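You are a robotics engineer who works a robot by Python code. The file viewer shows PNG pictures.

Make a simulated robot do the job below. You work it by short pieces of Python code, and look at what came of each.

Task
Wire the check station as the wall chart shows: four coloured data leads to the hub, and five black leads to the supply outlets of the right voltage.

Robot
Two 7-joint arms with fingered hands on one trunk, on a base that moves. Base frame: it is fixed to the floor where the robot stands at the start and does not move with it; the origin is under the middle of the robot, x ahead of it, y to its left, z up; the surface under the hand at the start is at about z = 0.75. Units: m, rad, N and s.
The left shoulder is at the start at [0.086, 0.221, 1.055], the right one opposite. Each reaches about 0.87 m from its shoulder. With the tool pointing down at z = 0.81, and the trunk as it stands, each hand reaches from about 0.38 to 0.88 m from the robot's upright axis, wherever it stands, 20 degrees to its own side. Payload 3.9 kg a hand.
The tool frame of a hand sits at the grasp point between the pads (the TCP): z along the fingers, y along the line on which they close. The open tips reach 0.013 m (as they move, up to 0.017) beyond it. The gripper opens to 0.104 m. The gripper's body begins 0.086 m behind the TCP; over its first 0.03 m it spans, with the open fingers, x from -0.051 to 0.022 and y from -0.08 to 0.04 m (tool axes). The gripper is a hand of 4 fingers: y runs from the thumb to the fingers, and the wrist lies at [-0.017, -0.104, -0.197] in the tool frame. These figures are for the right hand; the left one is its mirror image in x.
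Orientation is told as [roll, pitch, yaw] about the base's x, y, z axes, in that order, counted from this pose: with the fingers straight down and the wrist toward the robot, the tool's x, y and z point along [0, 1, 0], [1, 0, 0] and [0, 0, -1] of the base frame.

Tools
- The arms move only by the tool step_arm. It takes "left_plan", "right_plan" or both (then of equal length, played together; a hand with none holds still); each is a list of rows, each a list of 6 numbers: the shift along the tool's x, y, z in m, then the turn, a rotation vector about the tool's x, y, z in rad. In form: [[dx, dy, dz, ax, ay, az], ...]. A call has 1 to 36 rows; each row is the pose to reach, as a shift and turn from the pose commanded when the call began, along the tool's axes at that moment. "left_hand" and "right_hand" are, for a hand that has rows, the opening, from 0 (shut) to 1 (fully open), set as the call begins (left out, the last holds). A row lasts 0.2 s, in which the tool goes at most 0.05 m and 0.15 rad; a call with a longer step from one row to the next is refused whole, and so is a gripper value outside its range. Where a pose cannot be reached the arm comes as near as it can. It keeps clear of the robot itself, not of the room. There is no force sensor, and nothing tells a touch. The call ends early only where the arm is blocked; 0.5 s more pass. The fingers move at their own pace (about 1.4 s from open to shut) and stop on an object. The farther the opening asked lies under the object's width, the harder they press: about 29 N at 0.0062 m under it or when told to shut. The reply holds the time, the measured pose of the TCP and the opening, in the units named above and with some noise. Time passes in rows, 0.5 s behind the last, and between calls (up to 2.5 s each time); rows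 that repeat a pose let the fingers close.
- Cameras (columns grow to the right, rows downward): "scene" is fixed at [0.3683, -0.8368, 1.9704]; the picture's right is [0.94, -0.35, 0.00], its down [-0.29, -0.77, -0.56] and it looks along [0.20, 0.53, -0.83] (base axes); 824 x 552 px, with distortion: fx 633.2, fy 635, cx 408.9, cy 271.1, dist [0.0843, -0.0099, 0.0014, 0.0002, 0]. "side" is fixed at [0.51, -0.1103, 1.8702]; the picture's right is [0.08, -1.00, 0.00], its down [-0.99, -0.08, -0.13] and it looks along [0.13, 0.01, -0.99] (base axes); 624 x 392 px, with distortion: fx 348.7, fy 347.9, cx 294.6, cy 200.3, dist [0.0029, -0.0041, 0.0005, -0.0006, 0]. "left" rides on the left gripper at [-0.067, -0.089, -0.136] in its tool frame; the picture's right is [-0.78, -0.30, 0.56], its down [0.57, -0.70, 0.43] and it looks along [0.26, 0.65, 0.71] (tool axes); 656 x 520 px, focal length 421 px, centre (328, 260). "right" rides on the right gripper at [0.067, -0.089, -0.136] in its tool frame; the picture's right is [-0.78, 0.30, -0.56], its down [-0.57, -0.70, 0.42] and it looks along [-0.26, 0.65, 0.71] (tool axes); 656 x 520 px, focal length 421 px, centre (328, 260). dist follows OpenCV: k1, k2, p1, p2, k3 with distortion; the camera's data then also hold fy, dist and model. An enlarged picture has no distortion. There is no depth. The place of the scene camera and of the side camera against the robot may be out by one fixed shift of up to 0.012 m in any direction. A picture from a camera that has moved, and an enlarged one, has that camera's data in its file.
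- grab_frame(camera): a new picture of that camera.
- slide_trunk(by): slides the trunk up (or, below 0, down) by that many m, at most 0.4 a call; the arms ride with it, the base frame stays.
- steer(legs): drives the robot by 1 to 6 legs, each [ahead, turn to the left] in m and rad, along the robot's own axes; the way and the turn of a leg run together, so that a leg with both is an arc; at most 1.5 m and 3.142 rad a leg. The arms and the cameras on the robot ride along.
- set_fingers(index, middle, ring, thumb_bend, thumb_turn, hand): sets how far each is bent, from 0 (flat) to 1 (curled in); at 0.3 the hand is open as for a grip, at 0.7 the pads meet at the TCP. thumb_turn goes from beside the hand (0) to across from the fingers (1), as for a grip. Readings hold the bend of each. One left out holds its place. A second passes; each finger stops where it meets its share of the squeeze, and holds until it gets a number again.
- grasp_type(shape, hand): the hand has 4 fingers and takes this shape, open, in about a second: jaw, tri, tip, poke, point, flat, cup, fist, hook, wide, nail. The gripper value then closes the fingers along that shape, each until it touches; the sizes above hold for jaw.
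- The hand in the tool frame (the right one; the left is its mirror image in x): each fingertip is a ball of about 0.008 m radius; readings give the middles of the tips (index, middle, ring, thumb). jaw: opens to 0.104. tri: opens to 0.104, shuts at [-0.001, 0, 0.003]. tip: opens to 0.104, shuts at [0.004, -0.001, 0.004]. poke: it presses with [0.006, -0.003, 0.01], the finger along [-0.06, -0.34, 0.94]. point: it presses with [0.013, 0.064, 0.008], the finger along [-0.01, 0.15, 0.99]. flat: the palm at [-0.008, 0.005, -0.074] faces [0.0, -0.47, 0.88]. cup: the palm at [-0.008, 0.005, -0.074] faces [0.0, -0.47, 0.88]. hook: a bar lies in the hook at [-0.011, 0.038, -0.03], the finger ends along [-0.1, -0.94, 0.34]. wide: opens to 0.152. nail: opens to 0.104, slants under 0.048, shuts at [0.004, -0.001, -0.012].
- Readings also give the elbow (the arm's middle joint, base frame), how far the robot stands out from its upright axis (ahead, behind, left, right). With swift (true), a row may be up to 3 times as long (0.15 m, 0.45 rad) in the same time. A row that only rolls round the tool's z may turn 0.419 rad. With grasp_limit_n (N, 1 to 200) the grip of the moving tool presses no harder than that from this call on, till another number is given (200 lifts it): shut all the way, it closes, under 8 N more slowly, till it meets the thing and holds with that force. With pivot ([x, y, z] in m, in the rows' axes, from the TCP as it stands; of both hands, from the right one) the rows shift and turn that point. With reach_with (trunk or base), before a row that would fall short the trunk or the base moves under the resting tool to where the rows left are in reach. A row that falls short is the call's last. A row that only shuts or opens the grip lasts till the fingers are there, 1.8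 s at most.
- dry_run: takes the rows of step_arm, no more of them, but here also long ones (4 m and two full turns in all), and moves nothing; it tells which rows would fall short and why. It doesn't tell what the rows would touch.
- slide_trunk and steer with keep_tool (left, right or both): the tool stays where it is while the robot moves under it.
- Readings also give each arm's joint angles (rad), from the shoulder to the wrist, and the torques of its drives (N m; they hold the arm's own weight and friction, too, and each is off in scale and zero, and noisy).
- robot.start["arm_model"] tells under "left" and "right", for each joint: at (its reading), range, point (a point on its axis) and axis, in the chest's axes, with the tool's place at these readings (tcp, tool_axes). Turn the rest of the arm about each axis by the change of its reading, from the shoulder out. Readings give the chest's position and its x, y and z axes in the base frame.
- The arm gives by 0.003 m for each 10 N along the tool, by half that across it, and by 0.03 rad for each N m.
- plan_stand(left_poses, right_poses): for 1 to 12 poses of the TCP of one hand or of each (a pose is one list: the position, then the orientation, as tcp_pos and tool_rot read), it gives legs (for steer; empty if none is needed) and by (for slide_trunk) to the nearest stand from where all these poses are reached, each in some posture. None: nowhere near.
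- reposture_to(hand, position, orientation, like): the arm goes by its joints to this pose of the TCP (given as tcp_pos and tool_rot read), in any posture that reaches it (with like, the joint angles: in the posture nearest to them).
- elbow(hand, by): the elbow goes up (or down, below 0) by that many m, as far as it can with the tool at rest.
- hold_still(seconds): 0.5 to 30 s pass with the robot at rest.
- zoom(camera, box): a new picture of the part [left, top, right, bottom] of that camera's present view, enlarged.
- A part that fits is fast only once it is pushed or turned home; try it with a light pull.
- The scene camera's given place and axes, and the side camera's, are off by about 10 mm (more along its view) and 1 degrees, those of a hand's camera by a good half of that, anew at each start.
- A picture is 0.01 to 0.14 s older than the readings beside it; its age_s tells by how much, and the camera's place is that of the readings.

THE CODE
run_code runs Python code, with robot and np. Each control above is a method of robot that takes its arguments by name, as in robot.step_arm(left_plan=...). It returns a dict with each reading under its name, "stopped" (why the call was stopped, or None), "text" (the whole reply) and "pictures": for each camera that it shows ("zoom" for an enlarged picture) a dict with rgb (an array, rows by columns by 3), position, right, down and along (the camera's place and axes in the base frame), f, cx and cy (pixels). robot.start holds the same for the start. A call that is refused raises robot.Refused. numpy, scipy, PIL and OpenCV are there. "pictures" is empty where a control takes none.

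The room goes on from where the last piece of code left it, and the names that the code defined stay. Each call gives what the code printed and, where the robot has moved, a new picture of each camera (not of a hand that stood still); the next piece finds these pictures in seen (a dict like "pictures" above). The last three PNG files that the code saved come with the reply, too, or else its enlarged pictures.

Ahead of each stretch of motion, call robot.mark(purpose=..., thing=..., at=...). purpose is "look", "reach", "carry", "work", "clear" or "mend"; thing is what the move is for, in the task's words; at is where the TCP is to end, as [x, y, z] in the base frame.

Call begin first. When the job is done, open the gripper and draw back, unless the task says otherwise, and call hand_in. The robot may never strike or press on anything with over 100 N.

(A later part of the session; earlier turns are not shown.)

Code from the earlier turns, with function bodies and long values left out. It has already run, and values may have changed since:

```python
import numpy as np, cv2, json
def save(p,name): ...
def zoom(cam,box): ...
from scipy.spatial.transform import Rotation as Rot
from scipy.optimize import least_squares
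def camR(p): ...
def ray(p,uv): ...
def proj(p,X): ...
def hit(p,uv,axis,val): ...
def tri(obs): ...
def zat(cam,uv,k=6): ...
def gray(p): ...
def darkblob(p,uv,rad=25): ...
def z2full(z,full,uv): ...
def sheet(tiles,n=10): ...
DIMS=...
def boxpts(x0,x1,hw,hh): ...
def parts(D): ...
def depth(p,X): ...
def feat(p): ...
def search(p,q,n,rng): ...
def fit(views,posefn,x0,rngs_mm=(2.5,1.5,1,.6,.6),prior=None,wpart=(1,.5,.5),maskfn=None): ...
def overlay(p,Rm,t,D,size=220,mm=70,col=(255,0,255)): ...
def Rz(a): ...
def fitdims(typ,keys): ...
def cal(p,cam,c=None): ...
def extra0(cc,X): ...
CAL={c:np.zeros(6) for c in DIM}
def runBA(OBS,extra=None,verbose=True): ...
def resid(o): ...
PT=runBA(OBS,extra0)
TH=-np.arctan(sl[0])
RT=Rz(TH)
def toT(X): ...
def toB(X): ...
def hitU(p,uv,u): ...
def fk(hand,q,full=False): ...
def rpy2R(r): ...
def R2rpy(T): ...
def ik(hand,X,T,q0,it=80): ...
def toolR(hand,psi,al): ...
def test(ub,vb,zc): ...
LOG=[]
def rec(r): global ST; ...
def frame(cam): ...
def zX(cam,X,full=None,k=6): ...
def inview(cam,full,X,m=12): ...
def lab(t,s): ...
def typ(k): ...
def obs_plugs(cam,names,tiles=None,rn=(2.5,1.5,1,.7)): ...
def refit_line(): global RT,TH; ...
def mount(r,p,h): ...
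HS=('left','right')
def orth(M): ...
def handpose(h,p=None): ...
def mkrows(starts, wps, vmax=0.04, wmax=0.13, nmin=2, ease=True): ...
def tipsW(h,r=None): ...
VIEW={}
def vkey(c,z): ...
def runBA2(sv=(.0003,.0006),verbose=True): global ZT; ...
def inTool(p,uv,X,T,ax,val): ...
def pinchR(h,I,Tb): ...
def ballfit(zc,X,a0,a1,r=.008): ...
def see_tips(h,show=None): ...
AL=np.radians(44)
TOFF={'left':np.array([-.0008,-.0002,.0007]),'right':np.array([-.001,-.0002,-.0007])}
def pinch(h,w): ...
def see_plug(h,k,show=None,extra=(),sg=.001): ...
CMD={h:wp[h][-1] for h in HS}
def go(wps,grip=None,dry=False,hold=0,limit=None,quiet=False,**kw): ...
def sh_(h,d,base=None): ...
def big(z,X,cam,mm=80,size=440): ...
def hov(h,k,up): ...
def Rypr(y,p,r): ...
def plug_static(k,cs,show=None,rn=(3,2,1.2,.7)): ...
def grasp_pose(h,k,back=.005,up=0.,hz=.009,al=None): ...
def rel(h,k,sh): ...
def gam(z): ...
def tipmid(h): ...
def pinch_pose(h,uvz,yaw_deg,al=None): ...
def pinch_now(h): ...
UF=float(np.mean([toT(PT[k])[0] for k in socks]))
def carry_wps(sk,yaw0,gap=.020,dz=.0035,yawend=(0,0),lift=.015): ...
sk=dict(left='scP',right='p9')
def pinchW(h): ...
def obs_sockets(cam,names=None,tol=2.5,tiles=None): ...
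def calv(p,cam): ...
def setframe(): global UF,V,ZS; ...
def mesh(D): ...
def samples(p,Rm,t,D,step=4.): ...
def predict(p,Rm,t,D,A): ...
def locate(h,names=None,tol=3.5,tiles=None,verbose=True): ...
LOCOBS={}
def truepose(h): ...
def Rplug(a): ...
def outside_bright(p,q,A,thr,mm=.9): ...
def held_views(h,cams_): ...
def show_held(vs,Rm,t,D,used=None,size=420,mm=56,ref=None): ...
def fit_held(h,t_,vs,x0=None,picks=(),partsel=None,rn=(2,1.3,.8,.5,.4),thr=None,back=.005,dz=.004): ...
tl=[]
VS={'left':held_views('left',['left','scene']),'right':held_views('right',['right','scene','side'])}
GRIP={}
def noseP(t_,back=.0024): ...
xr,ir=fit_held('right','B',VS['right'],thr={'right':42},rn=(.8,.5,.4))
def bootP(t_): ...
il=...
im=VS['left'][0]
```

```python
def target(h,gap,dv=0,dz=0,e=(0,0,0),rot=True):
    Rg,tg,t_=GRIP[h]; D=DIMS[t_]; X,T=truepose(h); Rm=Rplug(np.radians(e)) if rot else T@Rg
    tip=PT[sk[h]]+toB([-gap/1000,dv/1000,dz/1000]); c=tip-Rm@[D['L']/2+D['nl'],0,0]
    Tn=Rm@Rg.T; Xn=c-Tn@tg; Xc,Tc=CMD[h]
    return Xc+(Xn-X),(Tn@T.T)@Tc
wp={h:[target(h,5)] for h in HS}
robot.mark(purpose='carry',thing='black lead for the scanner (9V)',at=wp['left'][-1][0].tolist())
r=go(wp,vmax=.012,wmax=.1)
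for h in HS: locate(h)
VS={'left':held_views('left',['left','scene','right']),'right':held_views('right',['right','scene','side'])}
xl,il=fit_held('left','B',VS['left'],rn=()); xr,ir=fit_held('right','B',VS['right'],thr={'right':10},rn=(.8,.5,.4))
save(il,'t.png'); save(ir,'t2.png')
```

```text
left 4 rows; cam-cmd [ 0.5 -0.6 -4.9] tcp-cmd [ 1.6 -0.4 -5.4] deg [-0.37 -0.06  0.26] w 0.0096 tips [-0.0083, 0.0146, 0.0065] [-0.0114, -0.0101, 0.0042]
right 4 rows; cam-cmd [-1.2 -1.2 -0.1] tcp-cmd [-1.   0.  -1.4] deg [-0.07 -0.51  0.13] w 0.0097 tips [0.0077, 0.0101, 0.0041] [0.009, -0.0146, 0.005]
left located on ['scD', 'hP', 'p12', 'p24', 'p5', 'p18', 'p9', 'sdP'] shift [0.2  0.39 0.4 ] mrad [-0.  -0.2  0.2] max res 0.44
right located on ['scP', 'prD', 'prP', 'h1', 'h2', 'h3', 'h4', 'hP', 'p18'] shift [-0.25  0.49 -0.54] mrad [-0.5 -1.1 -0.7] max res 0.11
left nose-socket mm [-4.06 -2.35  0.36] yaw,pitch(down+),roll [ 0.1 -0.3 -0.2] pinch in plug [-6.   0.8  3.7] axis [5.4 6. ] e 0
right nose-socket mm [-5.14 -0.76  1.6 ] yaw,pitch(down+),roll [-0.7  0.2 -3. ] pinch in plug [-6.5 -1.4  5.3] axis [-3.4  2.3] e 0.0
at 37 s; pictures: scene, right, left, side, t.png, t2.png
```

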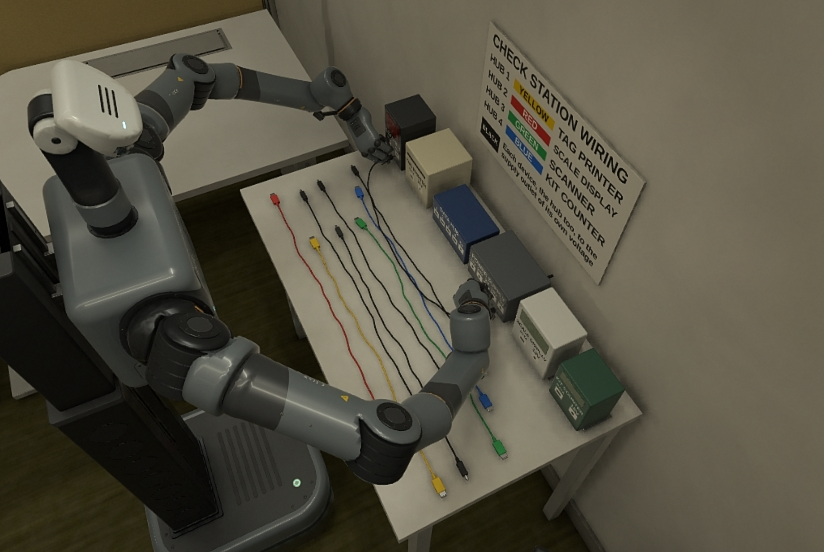

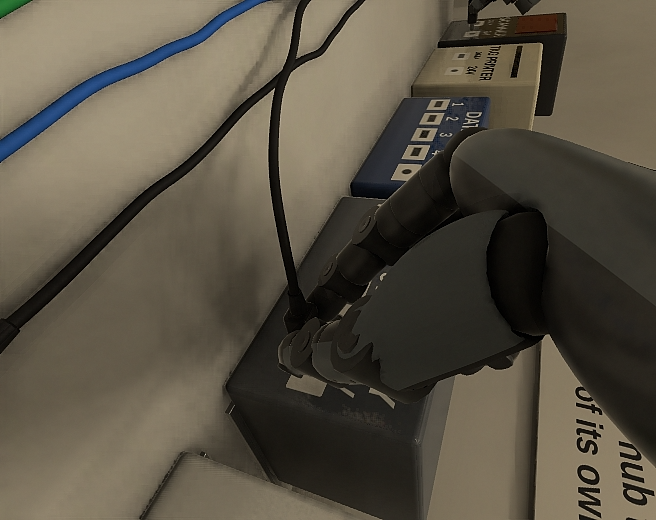

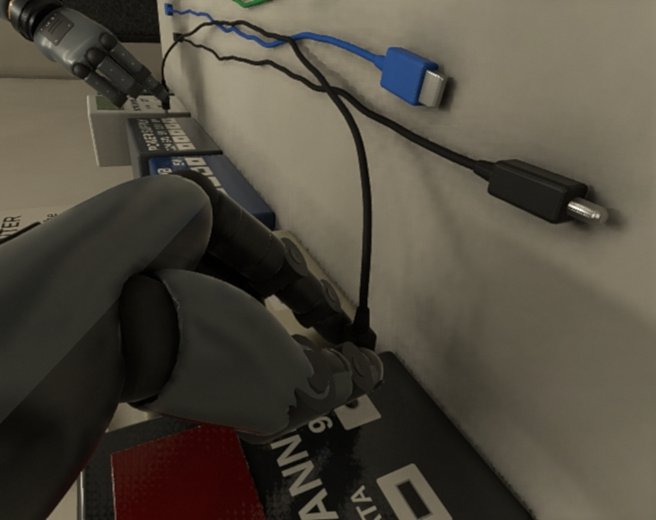

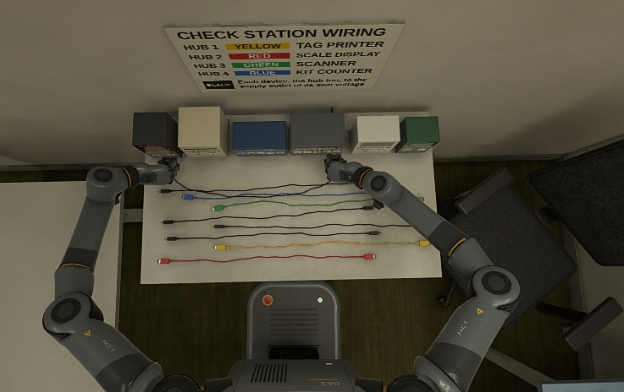

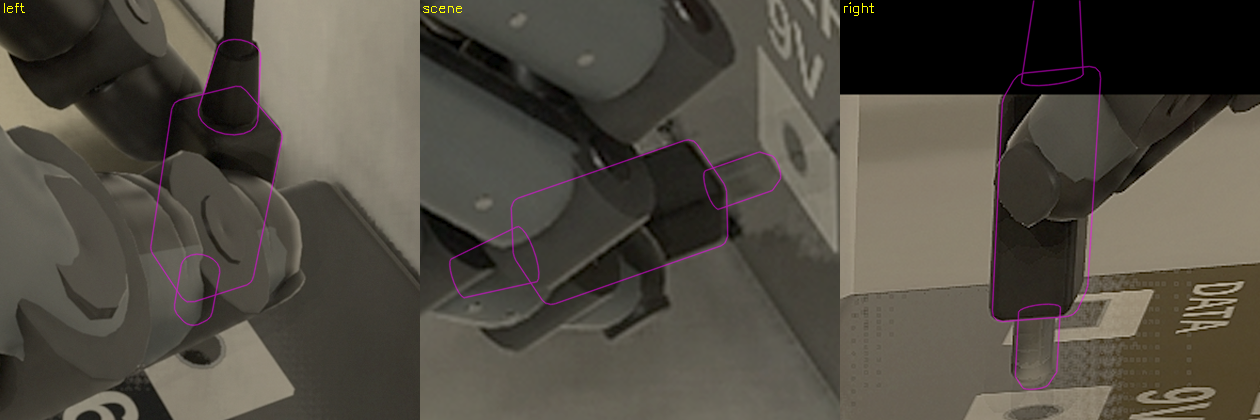

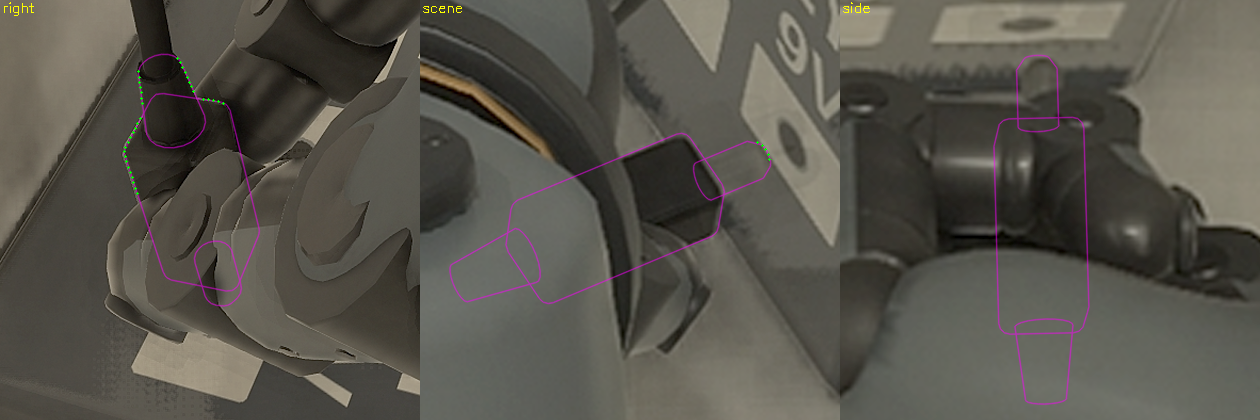

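```python
def fit_held(h,t_,vs,x0=None,picks=(),rn=(1,.7,.5,.4),rng=None,back=.005,dz=.004,size=330,mm=50,keepgrip=False):
    # rng {cam:(xmin,xmax,threshold)}: part of the plug (mm along its axis) used in that view
    D=DIMS[t_]; X,T=truepose(h); tp=(np.array(ST[h+'_fingertips'])[[0,3]]+TOFF[h])@T.T+X; mid=tp.mean(0); ax=(tp[0]-tp[1])*(1 if h=='right' else -1); ax/=np.linalg.norm(ax); a=toT(ax)
    if x0 is None:
        if h in GRIP: Rm=T@GRIP[h][0]; e=Rot.from_matrix(RT.T@Rm).as_euler('ZYX'); x0=np.hstack([X+T@GRIP[h][1],e])
        else: e=[-np.arctan2(a[0],a[1]),0,np.arcsin(a[2])]; x0=np.hstack([mid+Rplug(e)@[back,0,-dz],e])
    pf=lambda x,vi:(Rplug(x[3:]),x[:3],D); used={}; o='left' if h=='right' else 'right'
    RG={h:(-30,-6,10),o:(3,30,0),'scene':(5,30,45),'side':(14,30,45)}; RG.update(rng or {}); Pm=np.vstack(mesh(D))
    def prior(x):
        Rm=Rplug(x[3:]); l=Rm.T@(mid-x[:3]); b=Rm.T@ax
        r=[(l[0]+back)/.003,l[1]/.001,(l[2]-dz)/.002,b[0]/.07,b[2]/.08,x[4]/.15]
        for vi,uv,P in picks:
            p=vs[vi]; M=p['_M']; q=(np.array(uv)-M[:,2])/M[0,0]; W=x[:3]+Rm@np.array(P); d=(proj(p,W)[0]-q)*depth(p,W)[0]/p['f']/.0003
            r+=list(np.repeat(d,4))
        return np.array(r)*.2
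    def mask(vi,q,A):
        p=vs[vi]; lo,hi,th=RG[p['_cam']]; Px=(Pm[A['a'],0]*(1-A['s'])+Pm[A['b'],0]*A['s'])*1000
        m=(Px>=lo)&(Px<=hi)
        if th: m&=outside_bright(p,q,A,th)
        used[vi]=q[m]; return m
    x=np.array(x0)
    if picks: x=least_squares(prior,x,x_scale=[.001]*3+[.03]*3).x
    if rn: x,e=fit(vs,pf,x,rngs_mm=rn,prior=prior,wpart=(1,.8,1),maskfn=mask)
    Rm=Rplug(x[3:])
    if not keepgrip: GRIP[h]=(T.T@Rm,T.T@(x[:3]-X),t_)
    tip=toT(x[:3]+Rm@[D['L']/2+D['nl'],0,0]); s=toT(PT[sk[h]])
    print(h,'nose-socket mm',np.round((tip-s)*1000,2),'yaw,pitch(down+),roll',np.round(np.degrees(x[3:]),1),'pinch in plug',np.round(Rm.T@(mid-x[:3])*1000,1),'axis',np.round(np.degrees(Rm.T@ax),1)[[0,2]])
    return x,show_held(vs,Rm,x[:3],D,used,size=size,mm=mm)
locate('left',['scD','hP','p12','p24','p5','p18']); 
VS={'left':held_views('left',['left','scene','right']),'right':held_views('right',['right','scene','side','left'])}
xl,il=fit_held('left','B',VS['left']); xr,ir=fit_held('right','B',VS['right'])
def stack(*ims):
    W=max(i.shape[1] for i in ims); return np.vstack([np.pad(i,((0,0),(0,W-i.shape[1]),(0,0))) for i in ims])
save(stack(il,ir),'t.png')
```

```text
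left located on ['scD', 'hP', 'p12', 'p24', 'p5', 'p18'] shift [0.36 0.41 0.29] mrad [ 0.3 -0.5  0.1] max res 0.16
left nose-socket mm [-4.13 -0.71 -0.53] yaw,pitch(down+),roll [ 2.5  0.9 -1. ] pinch in plug [-5.9  0.2  3.9] axis [7.7 6.9]
right nose-socket mm [-5.86 -1.22  2.49] yaw,pitch(down+),roll [-0.2 -0.1  3.7] pinch in plug [-5.8 -0.1  4.6] axis [-2.9 -4.3]
at 37 s; pictures: t.png
```

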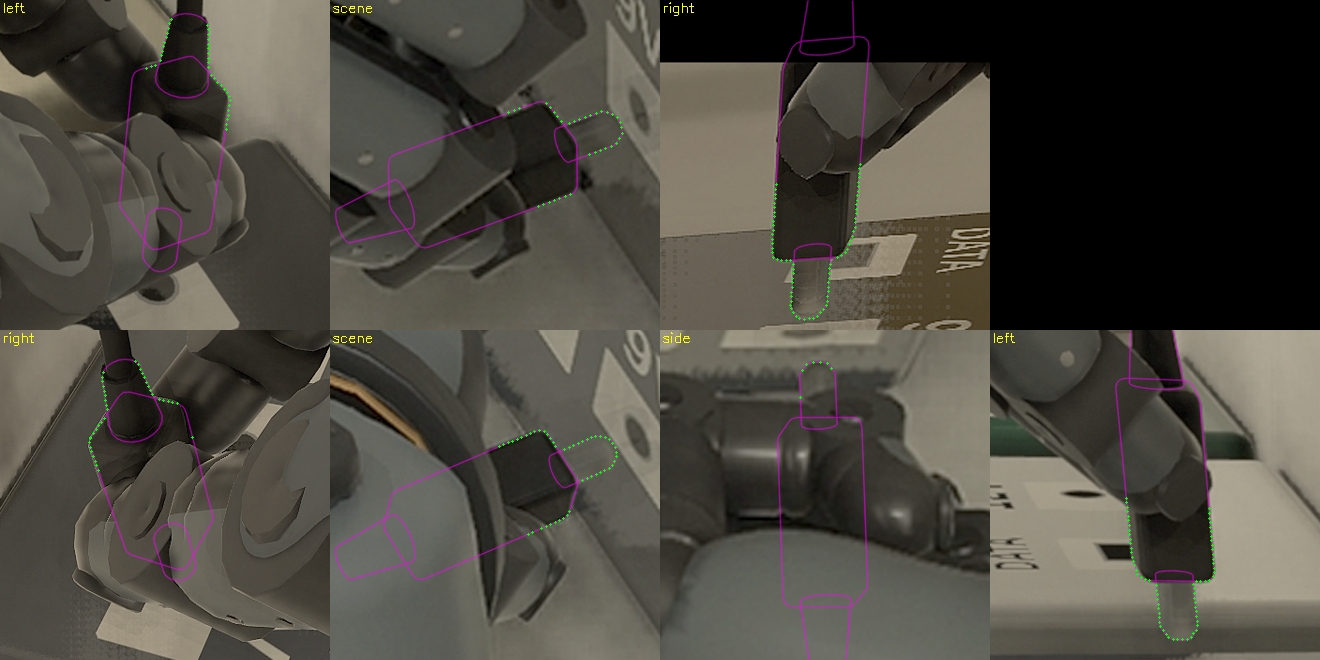

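```python
def check(hs=HS,camsets=None,rng=None,loc=None,name='t.png',**kw):
    for h in HS: locate(h,(loc or {}).get(h),tol=2.2)
    ims=[];out={}
    for h in hs:
        VS[h]=held_views(h,(camsets or CS)[h]); out[h],im=fit_held(h,GRIP[h][2] if h in GRIP else TY,VS[h],rng=(rng or {}).get(h),**kw); ims.append(im)
    save(stack(*ims),name); return out
CS={'left':['left','scene','right'],'right':['right','scene','side','left']}; TY='B'
wp={h:[target(h,1.2)] for h in HS}
robot.mark(purpose='carry',thing='black lead for the scanner (9V)',at=wp['left'][-1][0].tolist())
r=go(wp,vmax=.003)
LOC={'left':['scD','hP','p12','p24','p5','p18'],'right':['prD','prP','h1','h2','h3','h4','hP']}
o=check(loc=LOC)
```

```text
left 2 rows; cam-cmd [ 1.2  1.  -3.8] tcp-cmd [ 0.2  0.1 -5.4] deg [-0.21  0.05  0.02] w 0.0096 tips [-0.0083, 0.0146, 0.0065] [-0.0114, -0.0101, 0.0042]
right 2 rows; cam-cmd [ 0.5 -0.5  0.1] tcp-cmd [1.2 1.1 0.3] deg [-0.08 -0.09  0.02] w 0.0097 tips [0.0077, 0.0101, 0.0041] [0.009, -0.0146, 0.005]
left located on ['scD', 'p12'] shift [-0.23 -0.17 -0.53] mrad [1.5 1.1 0.8] max res 0.06
right located on ['prD', 'prP', 'h1', 'h2', 'h3', 'h4', 'hP'] shift [ 0.2   1.12 -0.1 ] mrad [-0.9 -1.3 -0.4] max res 0.53
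left nose-socket mm [-2.09 -0.28  0.76] yaw,pitch(down+),roll [-0.8 -3.7 -3.1] pinch in plug [-6.6 -0.4  4.2] axis [7.8 9.6]
right nose-socket mm [ 0.29  0.2  -0.14] yaw,pitch(down+),roll [-2.2  1.   1.6] pinch in plug [-5.5 -0.9  5.2] axis [-4.9 -6. ]
at 43 s; pictures: scene, right, left, side, t.png
```

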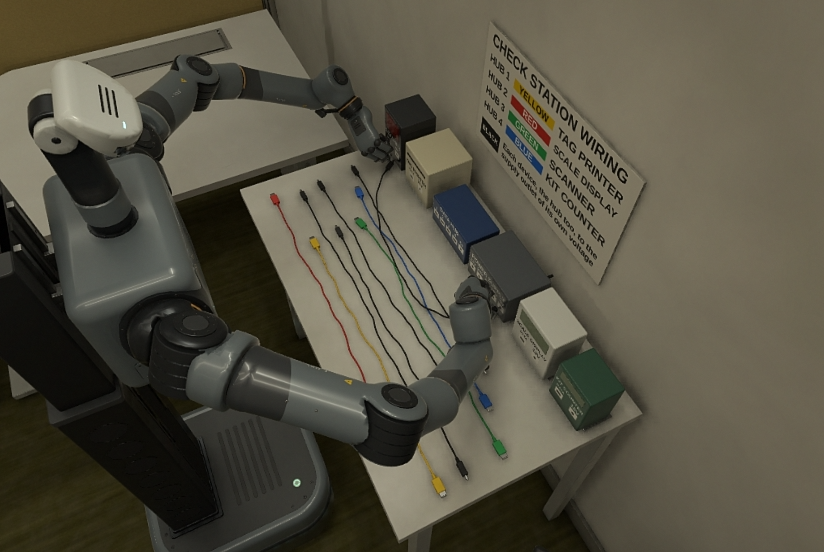

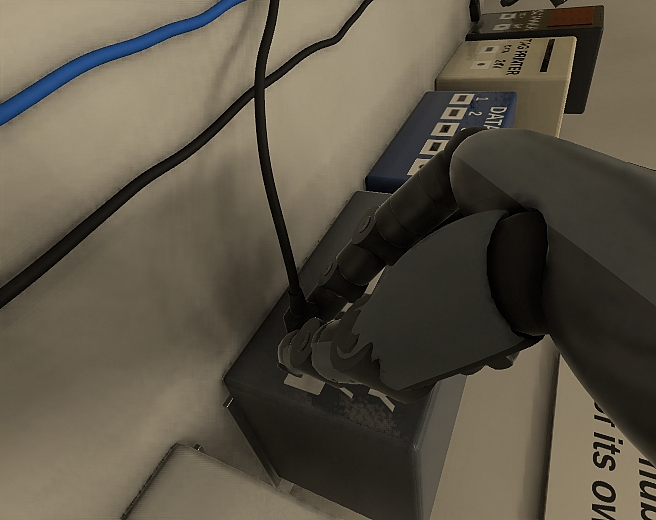

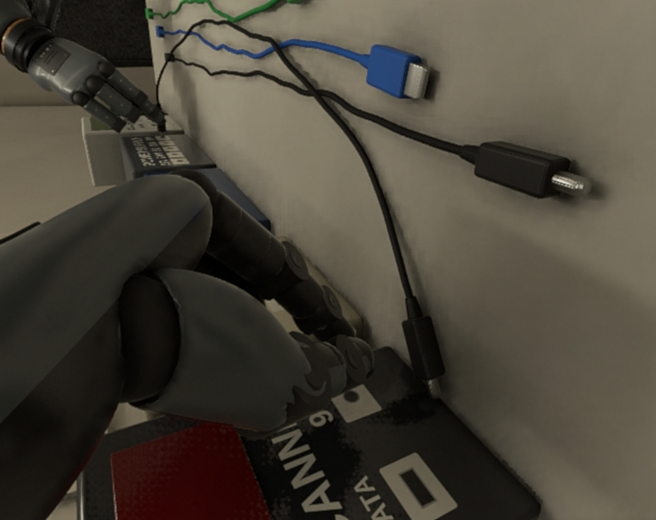

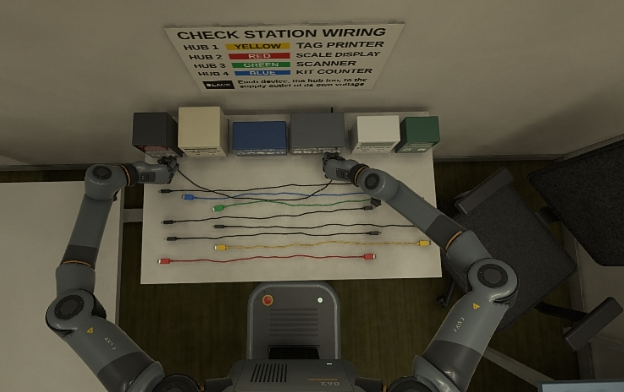

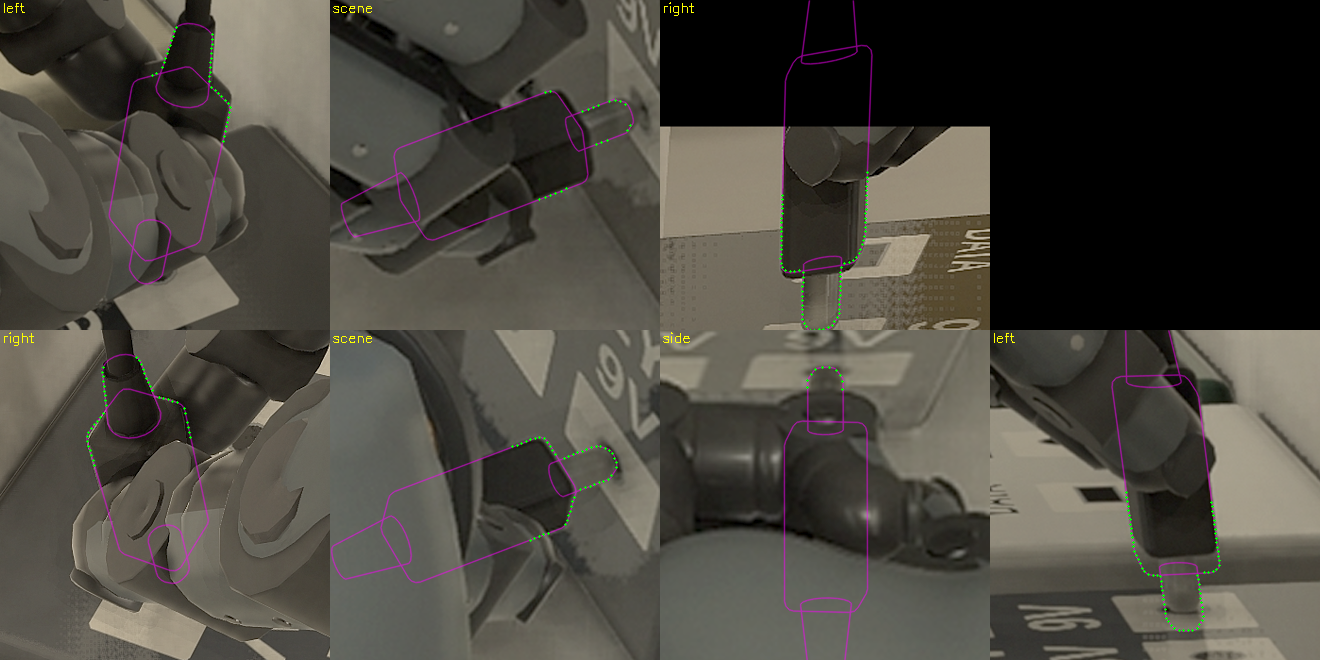

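```python
robot.mark(purpose='work',thing='black lead into the 9V outlet',at=(CMD['right'][0]+toB([.011,0,0])).tolist())
r=go({'right':[sh_('right',[11,0,0])]},vmax=.004); print(r['right_joint torques'],r['clock'])
c=PT['p9']+toB([-.014,0,0])
def snap(c,cs,mm=60,size=420):
    ims=[]
    for cam in cs:
        d=depth(cal(frame(cam),cam),c)[0]; ims.append(lab(big(zX(cam,c,k=float(np.clip(d/.055,2,6))),c,cam,mm=mm,size=size),cam))
    return np.hstack(ims)
save(snap(c,['left','scene','right']),'t.png')
```

```text
right 3 rows; cam-cmd [-1.5  0.  -0.6] tcp-cmd [-0.7  0.7 -0.9] deg [-0.24 -0.12 -0.08] w 0.0094 tips [0.0077, 0.0101, 0.0041] [0.0107, -0.0152, 0.0056]
[17.2, 6.02, 8.77, -1.4, 0.61, -1.26, -0.14] 43.5
at 44 s; pictures: scene, right, side, t.png
```

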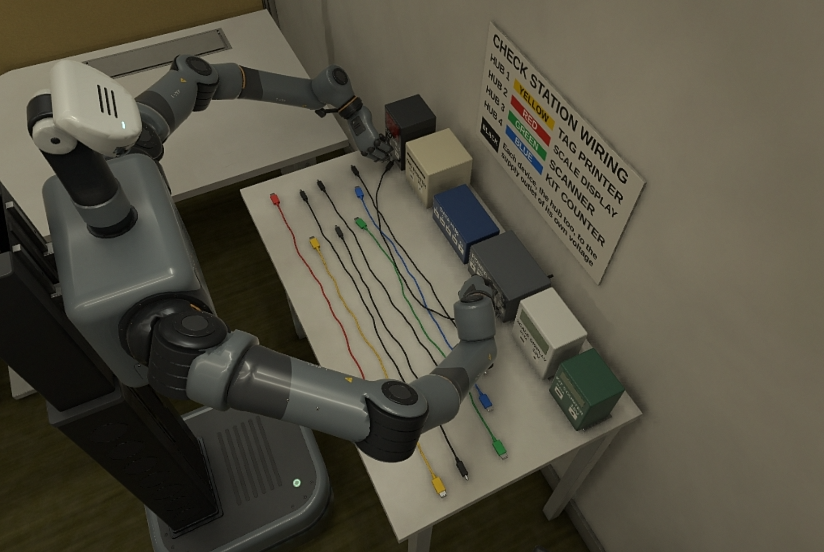

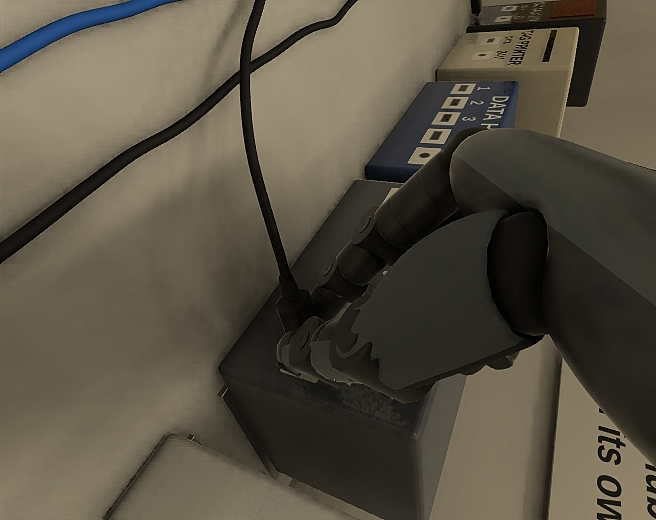

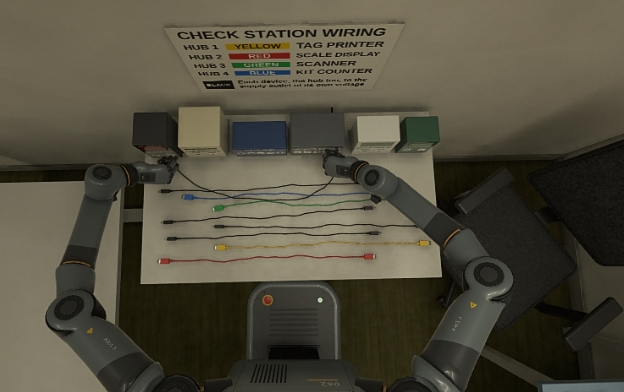

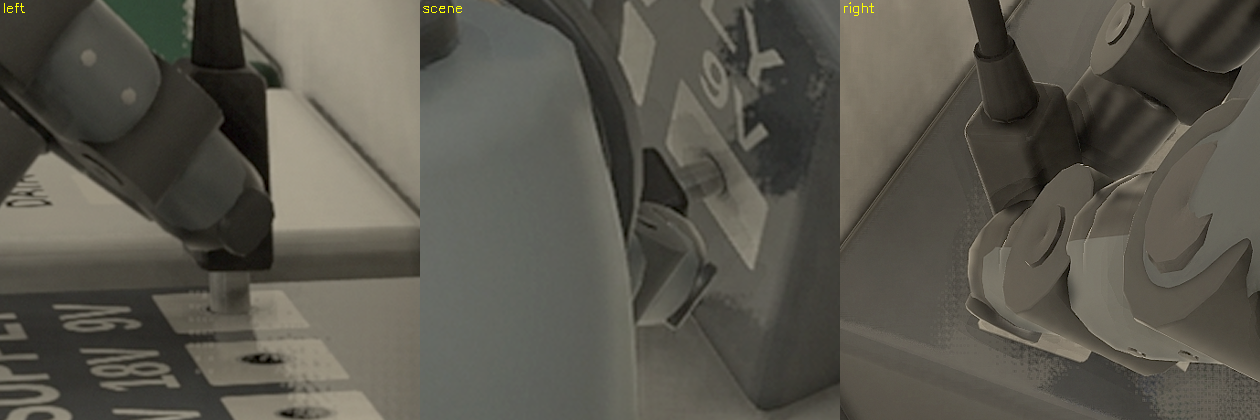

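```python
def wrench(h,a,b):
    q=np.array(b[h+'_joint angles']); x,t,p,ax=fk(h,q,True); J=np.cross(ax,x-p); dt=np.array(b[h+'_joint torques'])-np.array(a[h+'_joint torques'])
    w=np.array([1,1,1,1,3,3,3.])
    F=np.linalg.lstsq(J*w[:,None],dt*w,rcond=None)[0]; return toT(np.array(b['chest axes']).T@F),dt
for i in (-4,-3,-2,-1): print(LOG[i]['clock'],LOG[i]['right_joint torques'],LOG[i]['right_bend'],LOG[i]['left_bend'])
print(wrench('right',LOG[-2],LOG[-1]))
locate('left',['scD','scP','p12','p24','p5','p18'],tol=4); locate('right',LOC['right'],tol=4)
VS['right']=held_views('right',['right','scene','left'])
x0=np.hstack([PT['p9']+toB([-.0137-.0057,0,0]),0,0,0])
x,im=fit_held('right','B',VS['right'],x0=x0,back=-.003,rng={'left':(-30,18,50),'scene':(10,18,45)},rn=(1.5,1,.6,.4),size=420); save(im,'t.png')
```

```text
35.5 [13.2, 6.37, 8.72, 1.97, 0.43, -0.4, -0.06] [0.67, 0.93, 0.95, 0.7, 0.96] [0.62, 0.93, 0.95, 0.71, 0.94]
36.8 [14.59, 6.17, 8.61, 0.98, 0.46, -0.38, -0.02] [0.67, 0.93, 0.95, 0.7, 0.95] [0.62, 0.93, 0.95, 0.71, 0.93]
37.8 [15.81, 5.47, 8.38, -0.34, 0.56, -0.36, -0.03] [0.67, 0.93, 0.95, 0.7, 0.95] [0.62, 0.93, 0.95, 0.71, 0.93]
43.5 [17.2, 6.02, 8.77, -1.4, 0.61, -1.26, -0.14] [0.67, 0.93, 0.95, 0.7, 0.95] [0.66, 0.93, 0.95, 0.7, 0.96]
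(array([ 5.0468,  0.2965, -1.2896]), array([ 1.39,  0.55,  0.39, -1.06,  0.05, -0.9 , -0.11]))
left located on ['scD', 'scP', 'p12', 'p24', 'p5', 'p18'] shift [0.27 0.34 0.26] mrad [ 0.2 -0.5  0.4] max res 0.29
right located on ['prD', 'prP', 'h1', 'h2', 'h3', 'h4', 'hP'] shift [ 0.01  0.44 -0.35] mrad [0.5 0.4 0.2] max res 0.05
right nose-socket mm [ 2.93  0.14 -0.38] yaw,pitch(down+),roll [-3.1 -3.2  0.1] pinch in plug [ 0.9 -0.7  5.7] axis [-4.1 -0.8]
at 44 s; pictures: t.png
```

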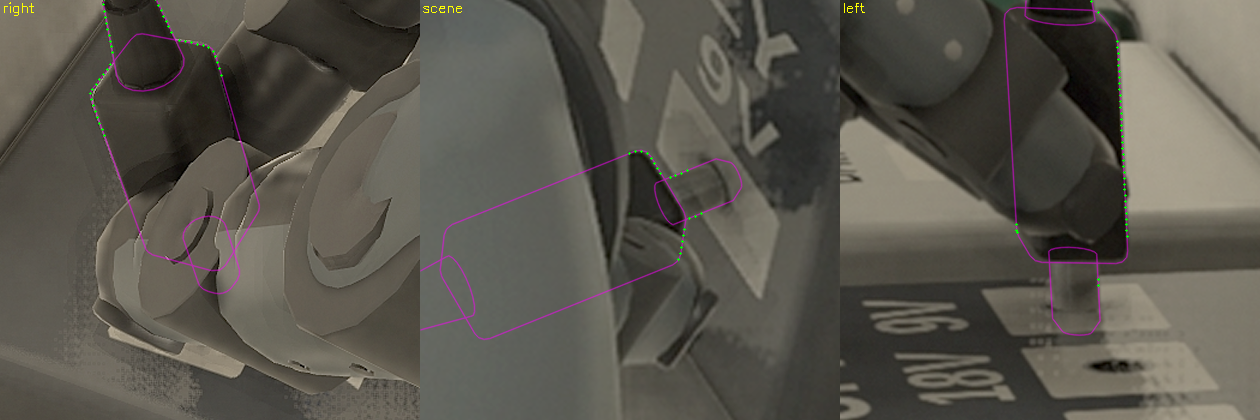

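```python
print(ST['text'])
for l in LOG[-14:]: print(l['clock'],'L',l['left_bend'],l['left_fingertips'][0],l['left_fingertips'][3],l['left_width'],'R',l['right_bend'],l['right_fingertips'][0],l['right_fingertips'][3],l['right_width'])
import inspect
print([a for a in dir(robot) if not a.startswith('_')])
```

```text
clock: 43.5
left_tcp_pos: [0.7498, 0.294, 0.8055]
left_tool_rot: [0.744, 0.141, -1.777]
left_width: 0.0
left_shape: fingers
left_bend: [0.66, 0.93, 0.95, 0.7, 0.96]
left_fingertips: [[-0.008, 0.0099, 0.0048], [0.0112, -0.0037, -0.0463], [0.0301, -0.0073, -0.0544], [-0.0089, -0.0041, 0.0018]]
left_joint angles: [0.796, 1.171, -1.328, 0.922, -0.361, 0.939, 0.215]
left_joint torques: [17.07, 10.7, 6.91, -2.42, 1.1, 0.31, 0.02]
left_elbow: [0.3348, 0.3293, 1.1072]
right_tcp_pos: [0.8099, -0.226, 0.8029]
right_tool_rot: [-0.751, 0.138, 1.728]
right_width: 0.0094
right_shape: fingers
right_bend: [0.67, 0.93, 0.95, 0.7, 0.95]
right_fingertips: [[0.0077, 0.0101, 0.0041], [-0.011, -0.003, -0.0461], [-0.0292, -0.0071, -0.0539], [0.0107, -0.0152, 0.0056]]
right_joint angles: [1.129, 0.976, -1.689, 1.356, -0.511, 0.187, 0.817]
right_joint torques: [17.2, 6.02, 8.77, -1.4, 0.61, -1.26, -0.14]
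right_elbow: [0.47, -0.525, 1.1318]
right joints allow a turn about the tool's z of: [1.396, -4.363]
trunk travel left (down, up): [-0.63, 0.31]
robot x, y, heading: [0.1318, -0.1472, 0.07]
stands out: [0.682, 0.237, 0.581, 0.478]
chest position: [0.1311, -0.1434, 1.1769]
chest axes: [[0.9973, 0.0729, 0.0001], [-0.0729, 0.9973, -0.0001], [-0.0001, 0.0001, 1.0]]
22.4 L [0.63, 0.93, 0.95, 0.63, 0.96] [-0.008, 0.0171, 0.0032] [-0.0084, -0.0191, 0.0028] 0.0209 R [0.61, 0.93, 0.95, 0.62, 0.95] [0.0086, 0.0194, 0.0039] [0.0085, -0.0221, 0.0039] 0.0268
23.3 L [0.63, 0.93, 0.95, 0.63, 0.96] [-0.008, 0.0171, 0.0032] [-0.0084, -0.0191, 0.0028] 0.0208 R [0.61, 0.93, 0.95, 0.62, 0.95] [0.0086, 0.0194, 0.0039] [0.0085, -0.0221, 0.0039] 0.0268
24.6 L [0.63, 0.93, 0.95, 0.65, 0.95] [-0.008, 0.0171, 0.0032] [-0.0093, -0.0177, 0.0043] 0.0201 R [0.67, 0.93, 0.95, 0.7, 0.95] [0.0077, 0.0101, 0.0041] [0.0091, -0.0149, 0.0051] 0.0097
26.8 L [0.68, 0.93, 0.95, 0.73, 0.99] [-0.008, 0.0093, 0.0053] [-0.0062, -0.0064, 0.0015] 0.0004 R [0.67, 0.93, 0.95, 0.7, 0.96] [0.0077, 0.0101, 0.0041] [0.0076, -0.0156, 0.0048] 0.0097
28.0 L [0.6, 0.93, 0.95, 0.6, 0.96] [-0.0093, 0.0196, 0.0054] [-0.0078, -0.0238, 0.0039] 0.0284 R [0.67, 0.93, 0.95, 0.7, 0.99] [0.0077, 0.0101, 0.0041] [0.0044, -0.0147, 0.0048] 0.0097
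28.7 L [0.59, 0.93, 0.95, 0.62, 0.95] [-0.0085, 0.0214, 0.0037] [-0.0086, -0.0185, 0.0029] 0.0253 R [0.67, 0.93, 0.95, 0.7, 0.97] [0.0077, 0.0101, 0.0041] [0.0068, -0.0146, 0.0049] 0.0097
29.3 L [0.59, 0.93, 0.95, 0.62, 0.95] [-0.0085, 0.0214, 0.0037] [-0.0083, -0.0184, 0.0027] 0.0251 R [0.67, 0.93, 0.95, 0.7, 0.97] [0.0077, 0.0101, 0.0041] [0.0068, -0.0146, 0.0049] 0.0097
29.9 L [0.61, 0.93, 0.95, 0.64, 0.96] [-0.0091, 0.0203, 0.0031] [-0.0084, -0.0187, 0.0038] 0.0239 R [0.67, 0.93, 0.95, 0.7, 0.97] [0.0077, 0.0101, 0.0041] [0.0068, -0.0146, 0.0049] 0.0097
31.2 L [0.62, 0.93, 0.95, 0.7, 0.96] [-0.0079, 0.0139, 0.0062] [-0.0075, -0.0099, 0.0048] 0.009 R [0.67, 0.93, 0.95, 0.7, 0.96] [0.0077, 0.0101, 0.0041] [0.0079, -0.0148, 0.0056] 0.0097
32.6 L [0.62, 0.93, 0.95, 0.71, 0.94] [-0.008, 0.0143, 0.0059] [-0.0114, -0.0101, 0.0042] 0.0094 R [0.67, 0.93, 0.95, 0.7, 0.96] [0.0077, 0.0101, 0.0041] [0.0079, -0.0148, 0.0056] 0.0098
35.5 L [0.62, 0.93, 0.95, 0.71, 0.94] [-0.0084, 0.0144, 0.0058] [-0.0114, -0.0101, 0.0042] 0.0096 R [0.67, 0.93, 0.95, 0.7, 0.96] [0.0077, 0.0101, 0.0041] [0.009, -0.0146, 0.005] 0.0097
36.8 L [0.62, 0.93, 0.95, 0.71, 0.93] [-0.0083, 0.0146, 0.0065] [-0.0114, -0.0101, 0.0042] 0.0096 R [0.67, 0.93, 0.95, 0.7, 0.95] [0.0077, 0.0101, 0.0041] [0.009, -0.0146, 0.005] 0.0097
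37.8 L [0.62, 0.93, 0.95, 0.71, 0.93] [-0.0083, 0.0146, 0.0065] [-0.0114, -0.0101, 0.0042] 0.0096 R [0.67, 0.93, 0.95, 0.7, 0.95] [0.0077, 0.0101, 0.0041] [0.009, -0.0146, 0.005] 0.0097
43.5 L [0.66, 0.93, 0.95, 0.7, 0.96] [-0.008, 0.0099, 0.0048] [-0.0089, -0.0041, 0.0018] 0.0 R [0.67, 0.93, 0.95, 0.7, 0.95] [0.0077, 0.0101, 0.0041] [0.0107, -0.0152, 0.0056] 0.0094
['Refused', 'start']
at 44 s; pictures: none, as the robot has not moved
```

```python
robot.mark(purpose='mend',thing='black lead into the 9V outlet',at=(CMD['right'][0]+toB([-.007,0,-.005])).tolist())
r=rec(robot.set_fingers(index=.635,thumb_bend=.64,thumb_turn=.95,hand='right')); print(r['right_bend'],r['right_fingertips'],r['right_width'],r['clock'],r['right_joint torques'])
save(snap(c,['left','scene','right']),'t.png')
```

```text
[0.63, 0.93, 0.95, 0.63, 0.97] [[0.0078, 0.0164, 0.004], [-0.011, -0.003, -0.0461], [-0.0292, -0.0071, -0.0539], [0.0058, -0.018, 0.0033]] 0.0195 44.9 [15.58, 5.7, 8.19, -0.03, 0.53, -0.48, -0.03]
at 45 s; pictures: scene, right, side, t.png
```

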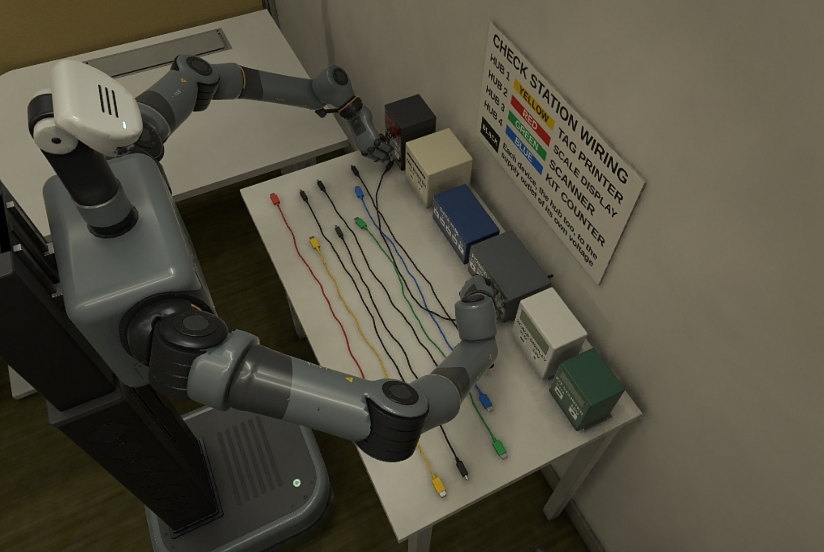

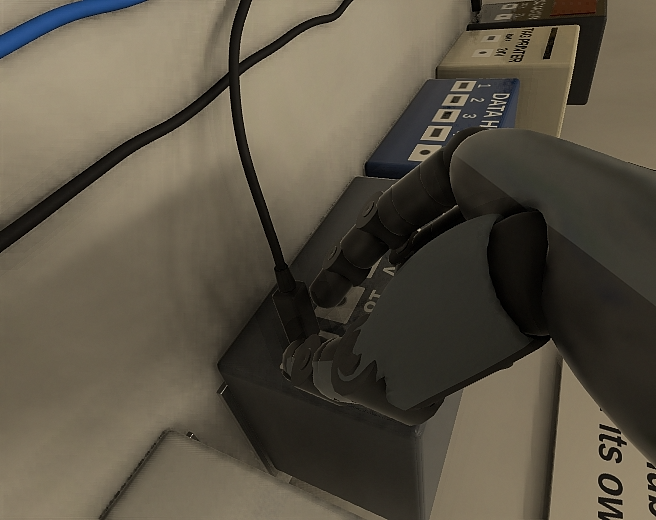

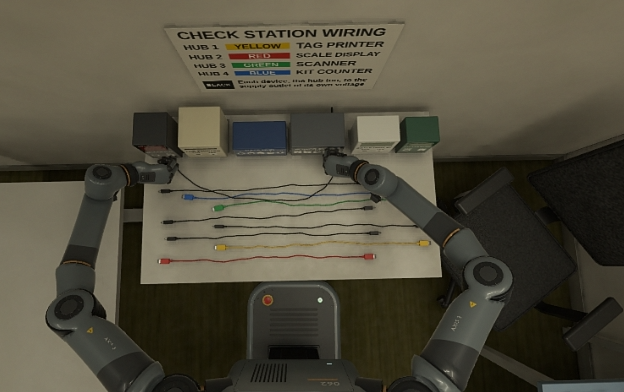

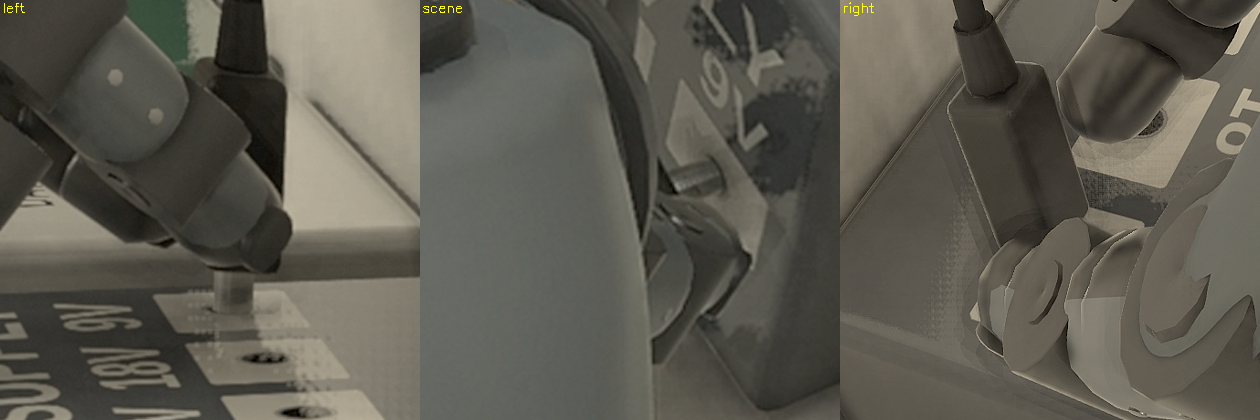

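```python
locate('right',LOC['right'],tol=4)
VS['right']=held_views('right',['right','scene','left'])
x0=np.hstack([PT['p9']+toB([-.0137-.0062,0,-.003]),0,-.13,0])
def fit_free(t_,vs,x0,rng,rn=(1.5,1,.6,.4),size=400,mm=56,sg=(.003,.003,.003,.15,.15,.15),extra=None):
    D=DIMS[t_]; Pm=np.vstack(mesh(D)); used={}
    def mask(vi,q,A):
        p=vs[vi]; lo,hi,th=rng[p['_cam']]; Px=(Pm[A['a'],0]*(1-A['s'])+Pm[A['b'],0]*A['s'])*1000; m=(Px>=lo)&(Px<=hi)
        if th: m&=outside_bright(p,q,A,th)
        used[vi]=q[m]; return m
    pr=lambda x:np.hstack([(x-x0)/np.array(sg)*.2]+([extra(x)] if extra else []))
    x,e=fit(vs,lambda x,vi:(Rplug(x[3:]),x[:3],D),x0,rngs_mm=rn,prior=pr,wpart=(1,.8,1),maskfn=mask)
    return x,show_held(vs,Rplug(x[3:]),x[:3],D,used,size=size,mm=mm)
def inhole(s,t_):
    def f(x):
        a=toT(Rplug(x[3:])[:,0]); c=toT(x[:3]); p=c+a*(UF+.001-c[0])/a[0]; return (p-toT(PT[s]))[1:]/.0005*.4
    return f
x,im=fit_free('B',VS['right'],x0,{'right':(-30,5,0),'left':(-30,-3,55),'scene':(14,19,0)},extra=inhole('p9','B')); save(im,'t.png')
Rm=Rplug(x[3:]); print((toT(x[:3]+Rm@[.023,0,0])-toT(PT['p9']))*1000,np.degrees(x[3:]))
X,T=truepose('right'); tps=(np.array(ST['right_fingertips'])[[0,3]]+TOFF['right'])@T.T+X; print((tps-x[:3])@Rm*1000)
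tp=see_tips('right'); print((np.array(tp)@T.T+X-x[:3])@Rm*1000)
```

```text
right located on ['prD', 'prP', 'h1', 'h2', 'h3', 'h4', 'hP'] shift [0.74 0.19 1.03] mrad [-1.2  0.3  0.6] max res 0.06
[ 4.6643  0.4787 -0.9052] [-5.4354 -7.2302 15.9218]
[[ -0.3369  18.0941   1.4141]
 [  6.6868 -12.2901  16.0879]]
right tips seen [0.0075 0.0169 0.0034] [ 0.0064 -0.0181  0.0036] read [0.0078 0.0164 0.004 ] [ 0.0058 -0.018   0.0033]
[[ -0.9028  18.4952   0.6975]
 [  6.0479 -13.0051  14.4932]]
at 45 s; pictures: t.png
```

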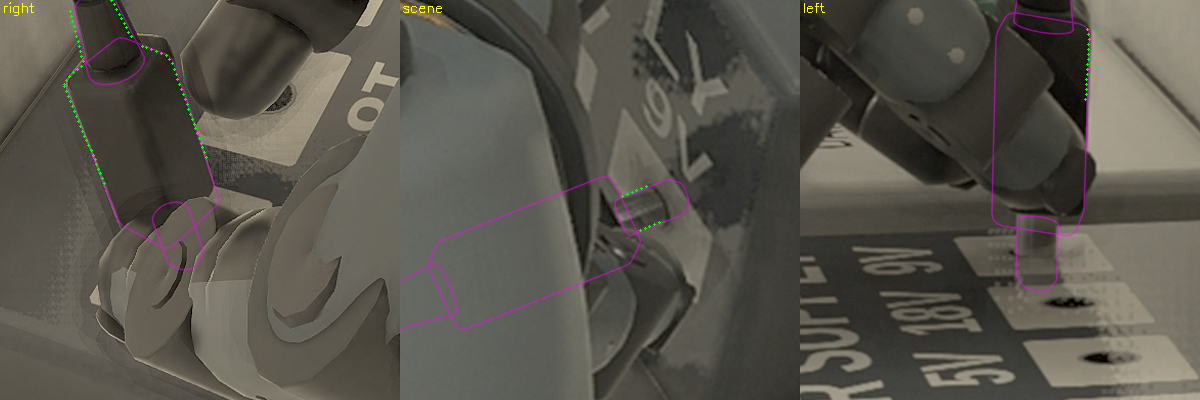

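```python
def true_to_cmd(h,Xn,Tn):
    X,T=truepose(h); Xc,Tc=CMD[h]; return Xc+(Xn-X),(Tn@T.T)@Tc
tgt=x[:3]+Rm@[-.0085,0,0]
Tn=RT@Rypr(np.radians(-4),0,np.radians(3))@toolR('right',0,AL)
w1=true_to_cmd('right',tgt-Tn@np.array([.007,-.0018,.004]),Tn)
r=go({'right':[(w1[0]+[0,0,.005],w1[1]),w1]},vmax=.006,wmax=.1,limit=200)
X,T=truepose('right'); print((toT((np.array(ST['right_fingertips'])[[0,3]]+TOFF['right'])@T.T+X)-toT(tgt))*1000)
r=rec(robot.set_fingers(index=.72,thumb_bend=.72,thumb_turn=.955,hand='right')); print(r['right_bend'],r['right_fingertips'],r['right_width'],r['clock'],r['right_joint torques'])
save(snap(c,['left','scene','right']),'t.png')
```

```text
right 4 rows; cam-cmd [ 0.1 -1.  -1. ] tcp-cmd [ 0.7 -0.6 -0.4] deg [-0.14 -0.4   0.19] w 0.0195 tips [0.0078, 0.0164, 0.004] [0.0068, -0.0177, 0.003]
[[ -0.1507  16.5139   1.7738]
 [ -2.3525 -17.5418   1.3585]]
[0.63, 0.93, 0.95, 0.7, 0.98] [[0.008, 0.0161, 0.0051], [-0.011, -0.003, -0.0461], [-0.0292, -0.0071, -0.0539], [0.0064, -0.007, 0.0028]] 0.0081 47.1 [14.6, 4.48, 8.75, 3.07, 0.25, 0.11, -0.04]
at 47 s; pictures: scene, right, side, t.png
```

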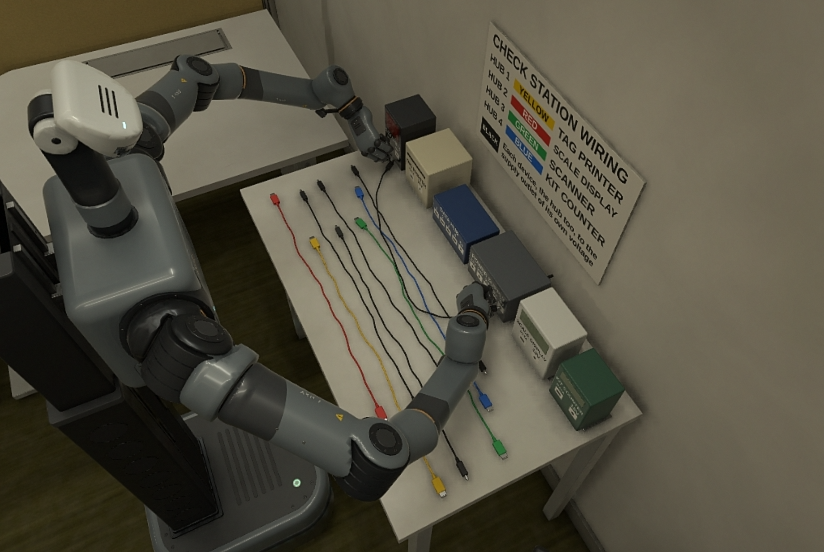

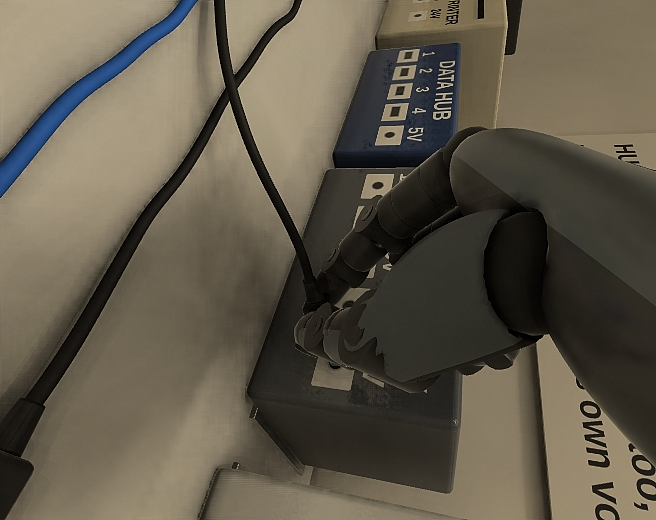

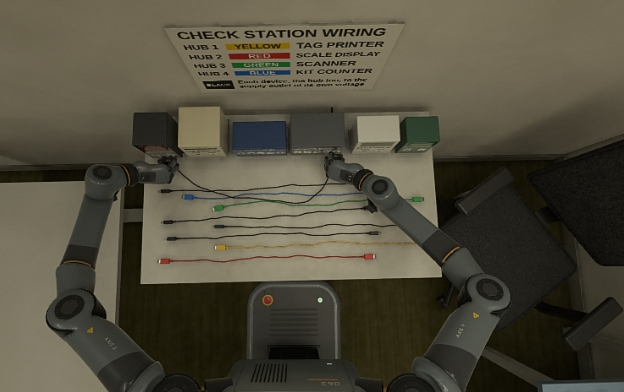

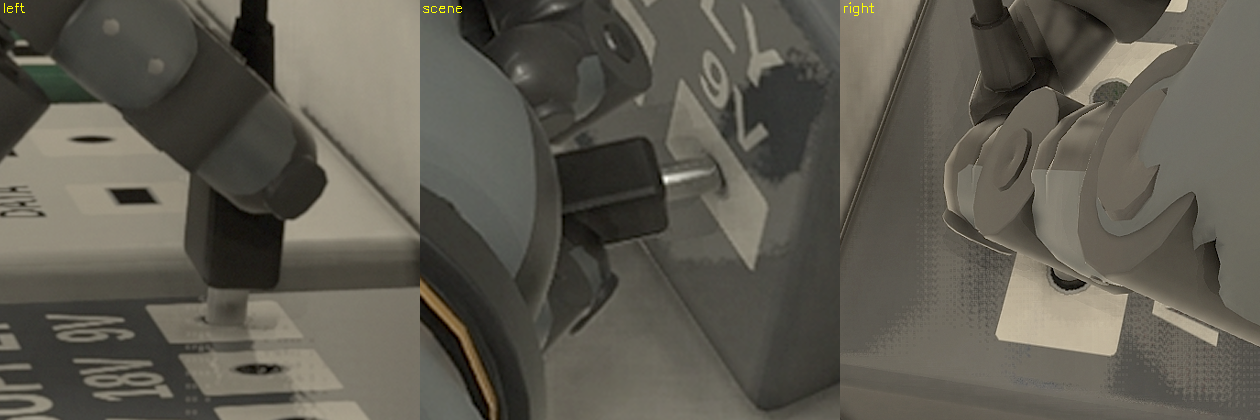

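```python
locate('right',['prP','h1','h2','h3','h4','hP','p12'],tol=4)
VS['right']=held_views('right',['right','scene','left'])
x0=np.hstack([PT['p9']+toB([-.0205,.006,-.001]),-.28,-.04,0.05])
x,im=fit_free('B',VS['right'],x0,{'right':(-30,-9,0),'left':(3,20,0),'scene':(2,20,0)},extra=inhole('p9','B'),rn=(2.5,1.5,1,.6,.4))
x,im=fit_held('right','B',VS['right'],x0=x,rng={'right':(-30,-9,0),'left':(3,20,0),'scene':(2,20,0)},back=.009,dz=.001,size=400,mm=56,rn=(.6,.4)); save(im,'t.png')
```

```text
right located on ['prP', 'h1', 'h2', 'h3', 'h4', 'hP', 'p12'] shift [-0.49  0.85 -0.85] mrad [-0.3 -1.1 -0.5] max res 0.15
right nose-socket mm [ 0.81 -1.65 -0.77] yaw,pitch(down+),roll [-25.2  -6.2   0.3] pinch in plug [-6.8 -4.9  0.9] axis [-19.9  -2. ]
at 47 s; pictures: t.png
```

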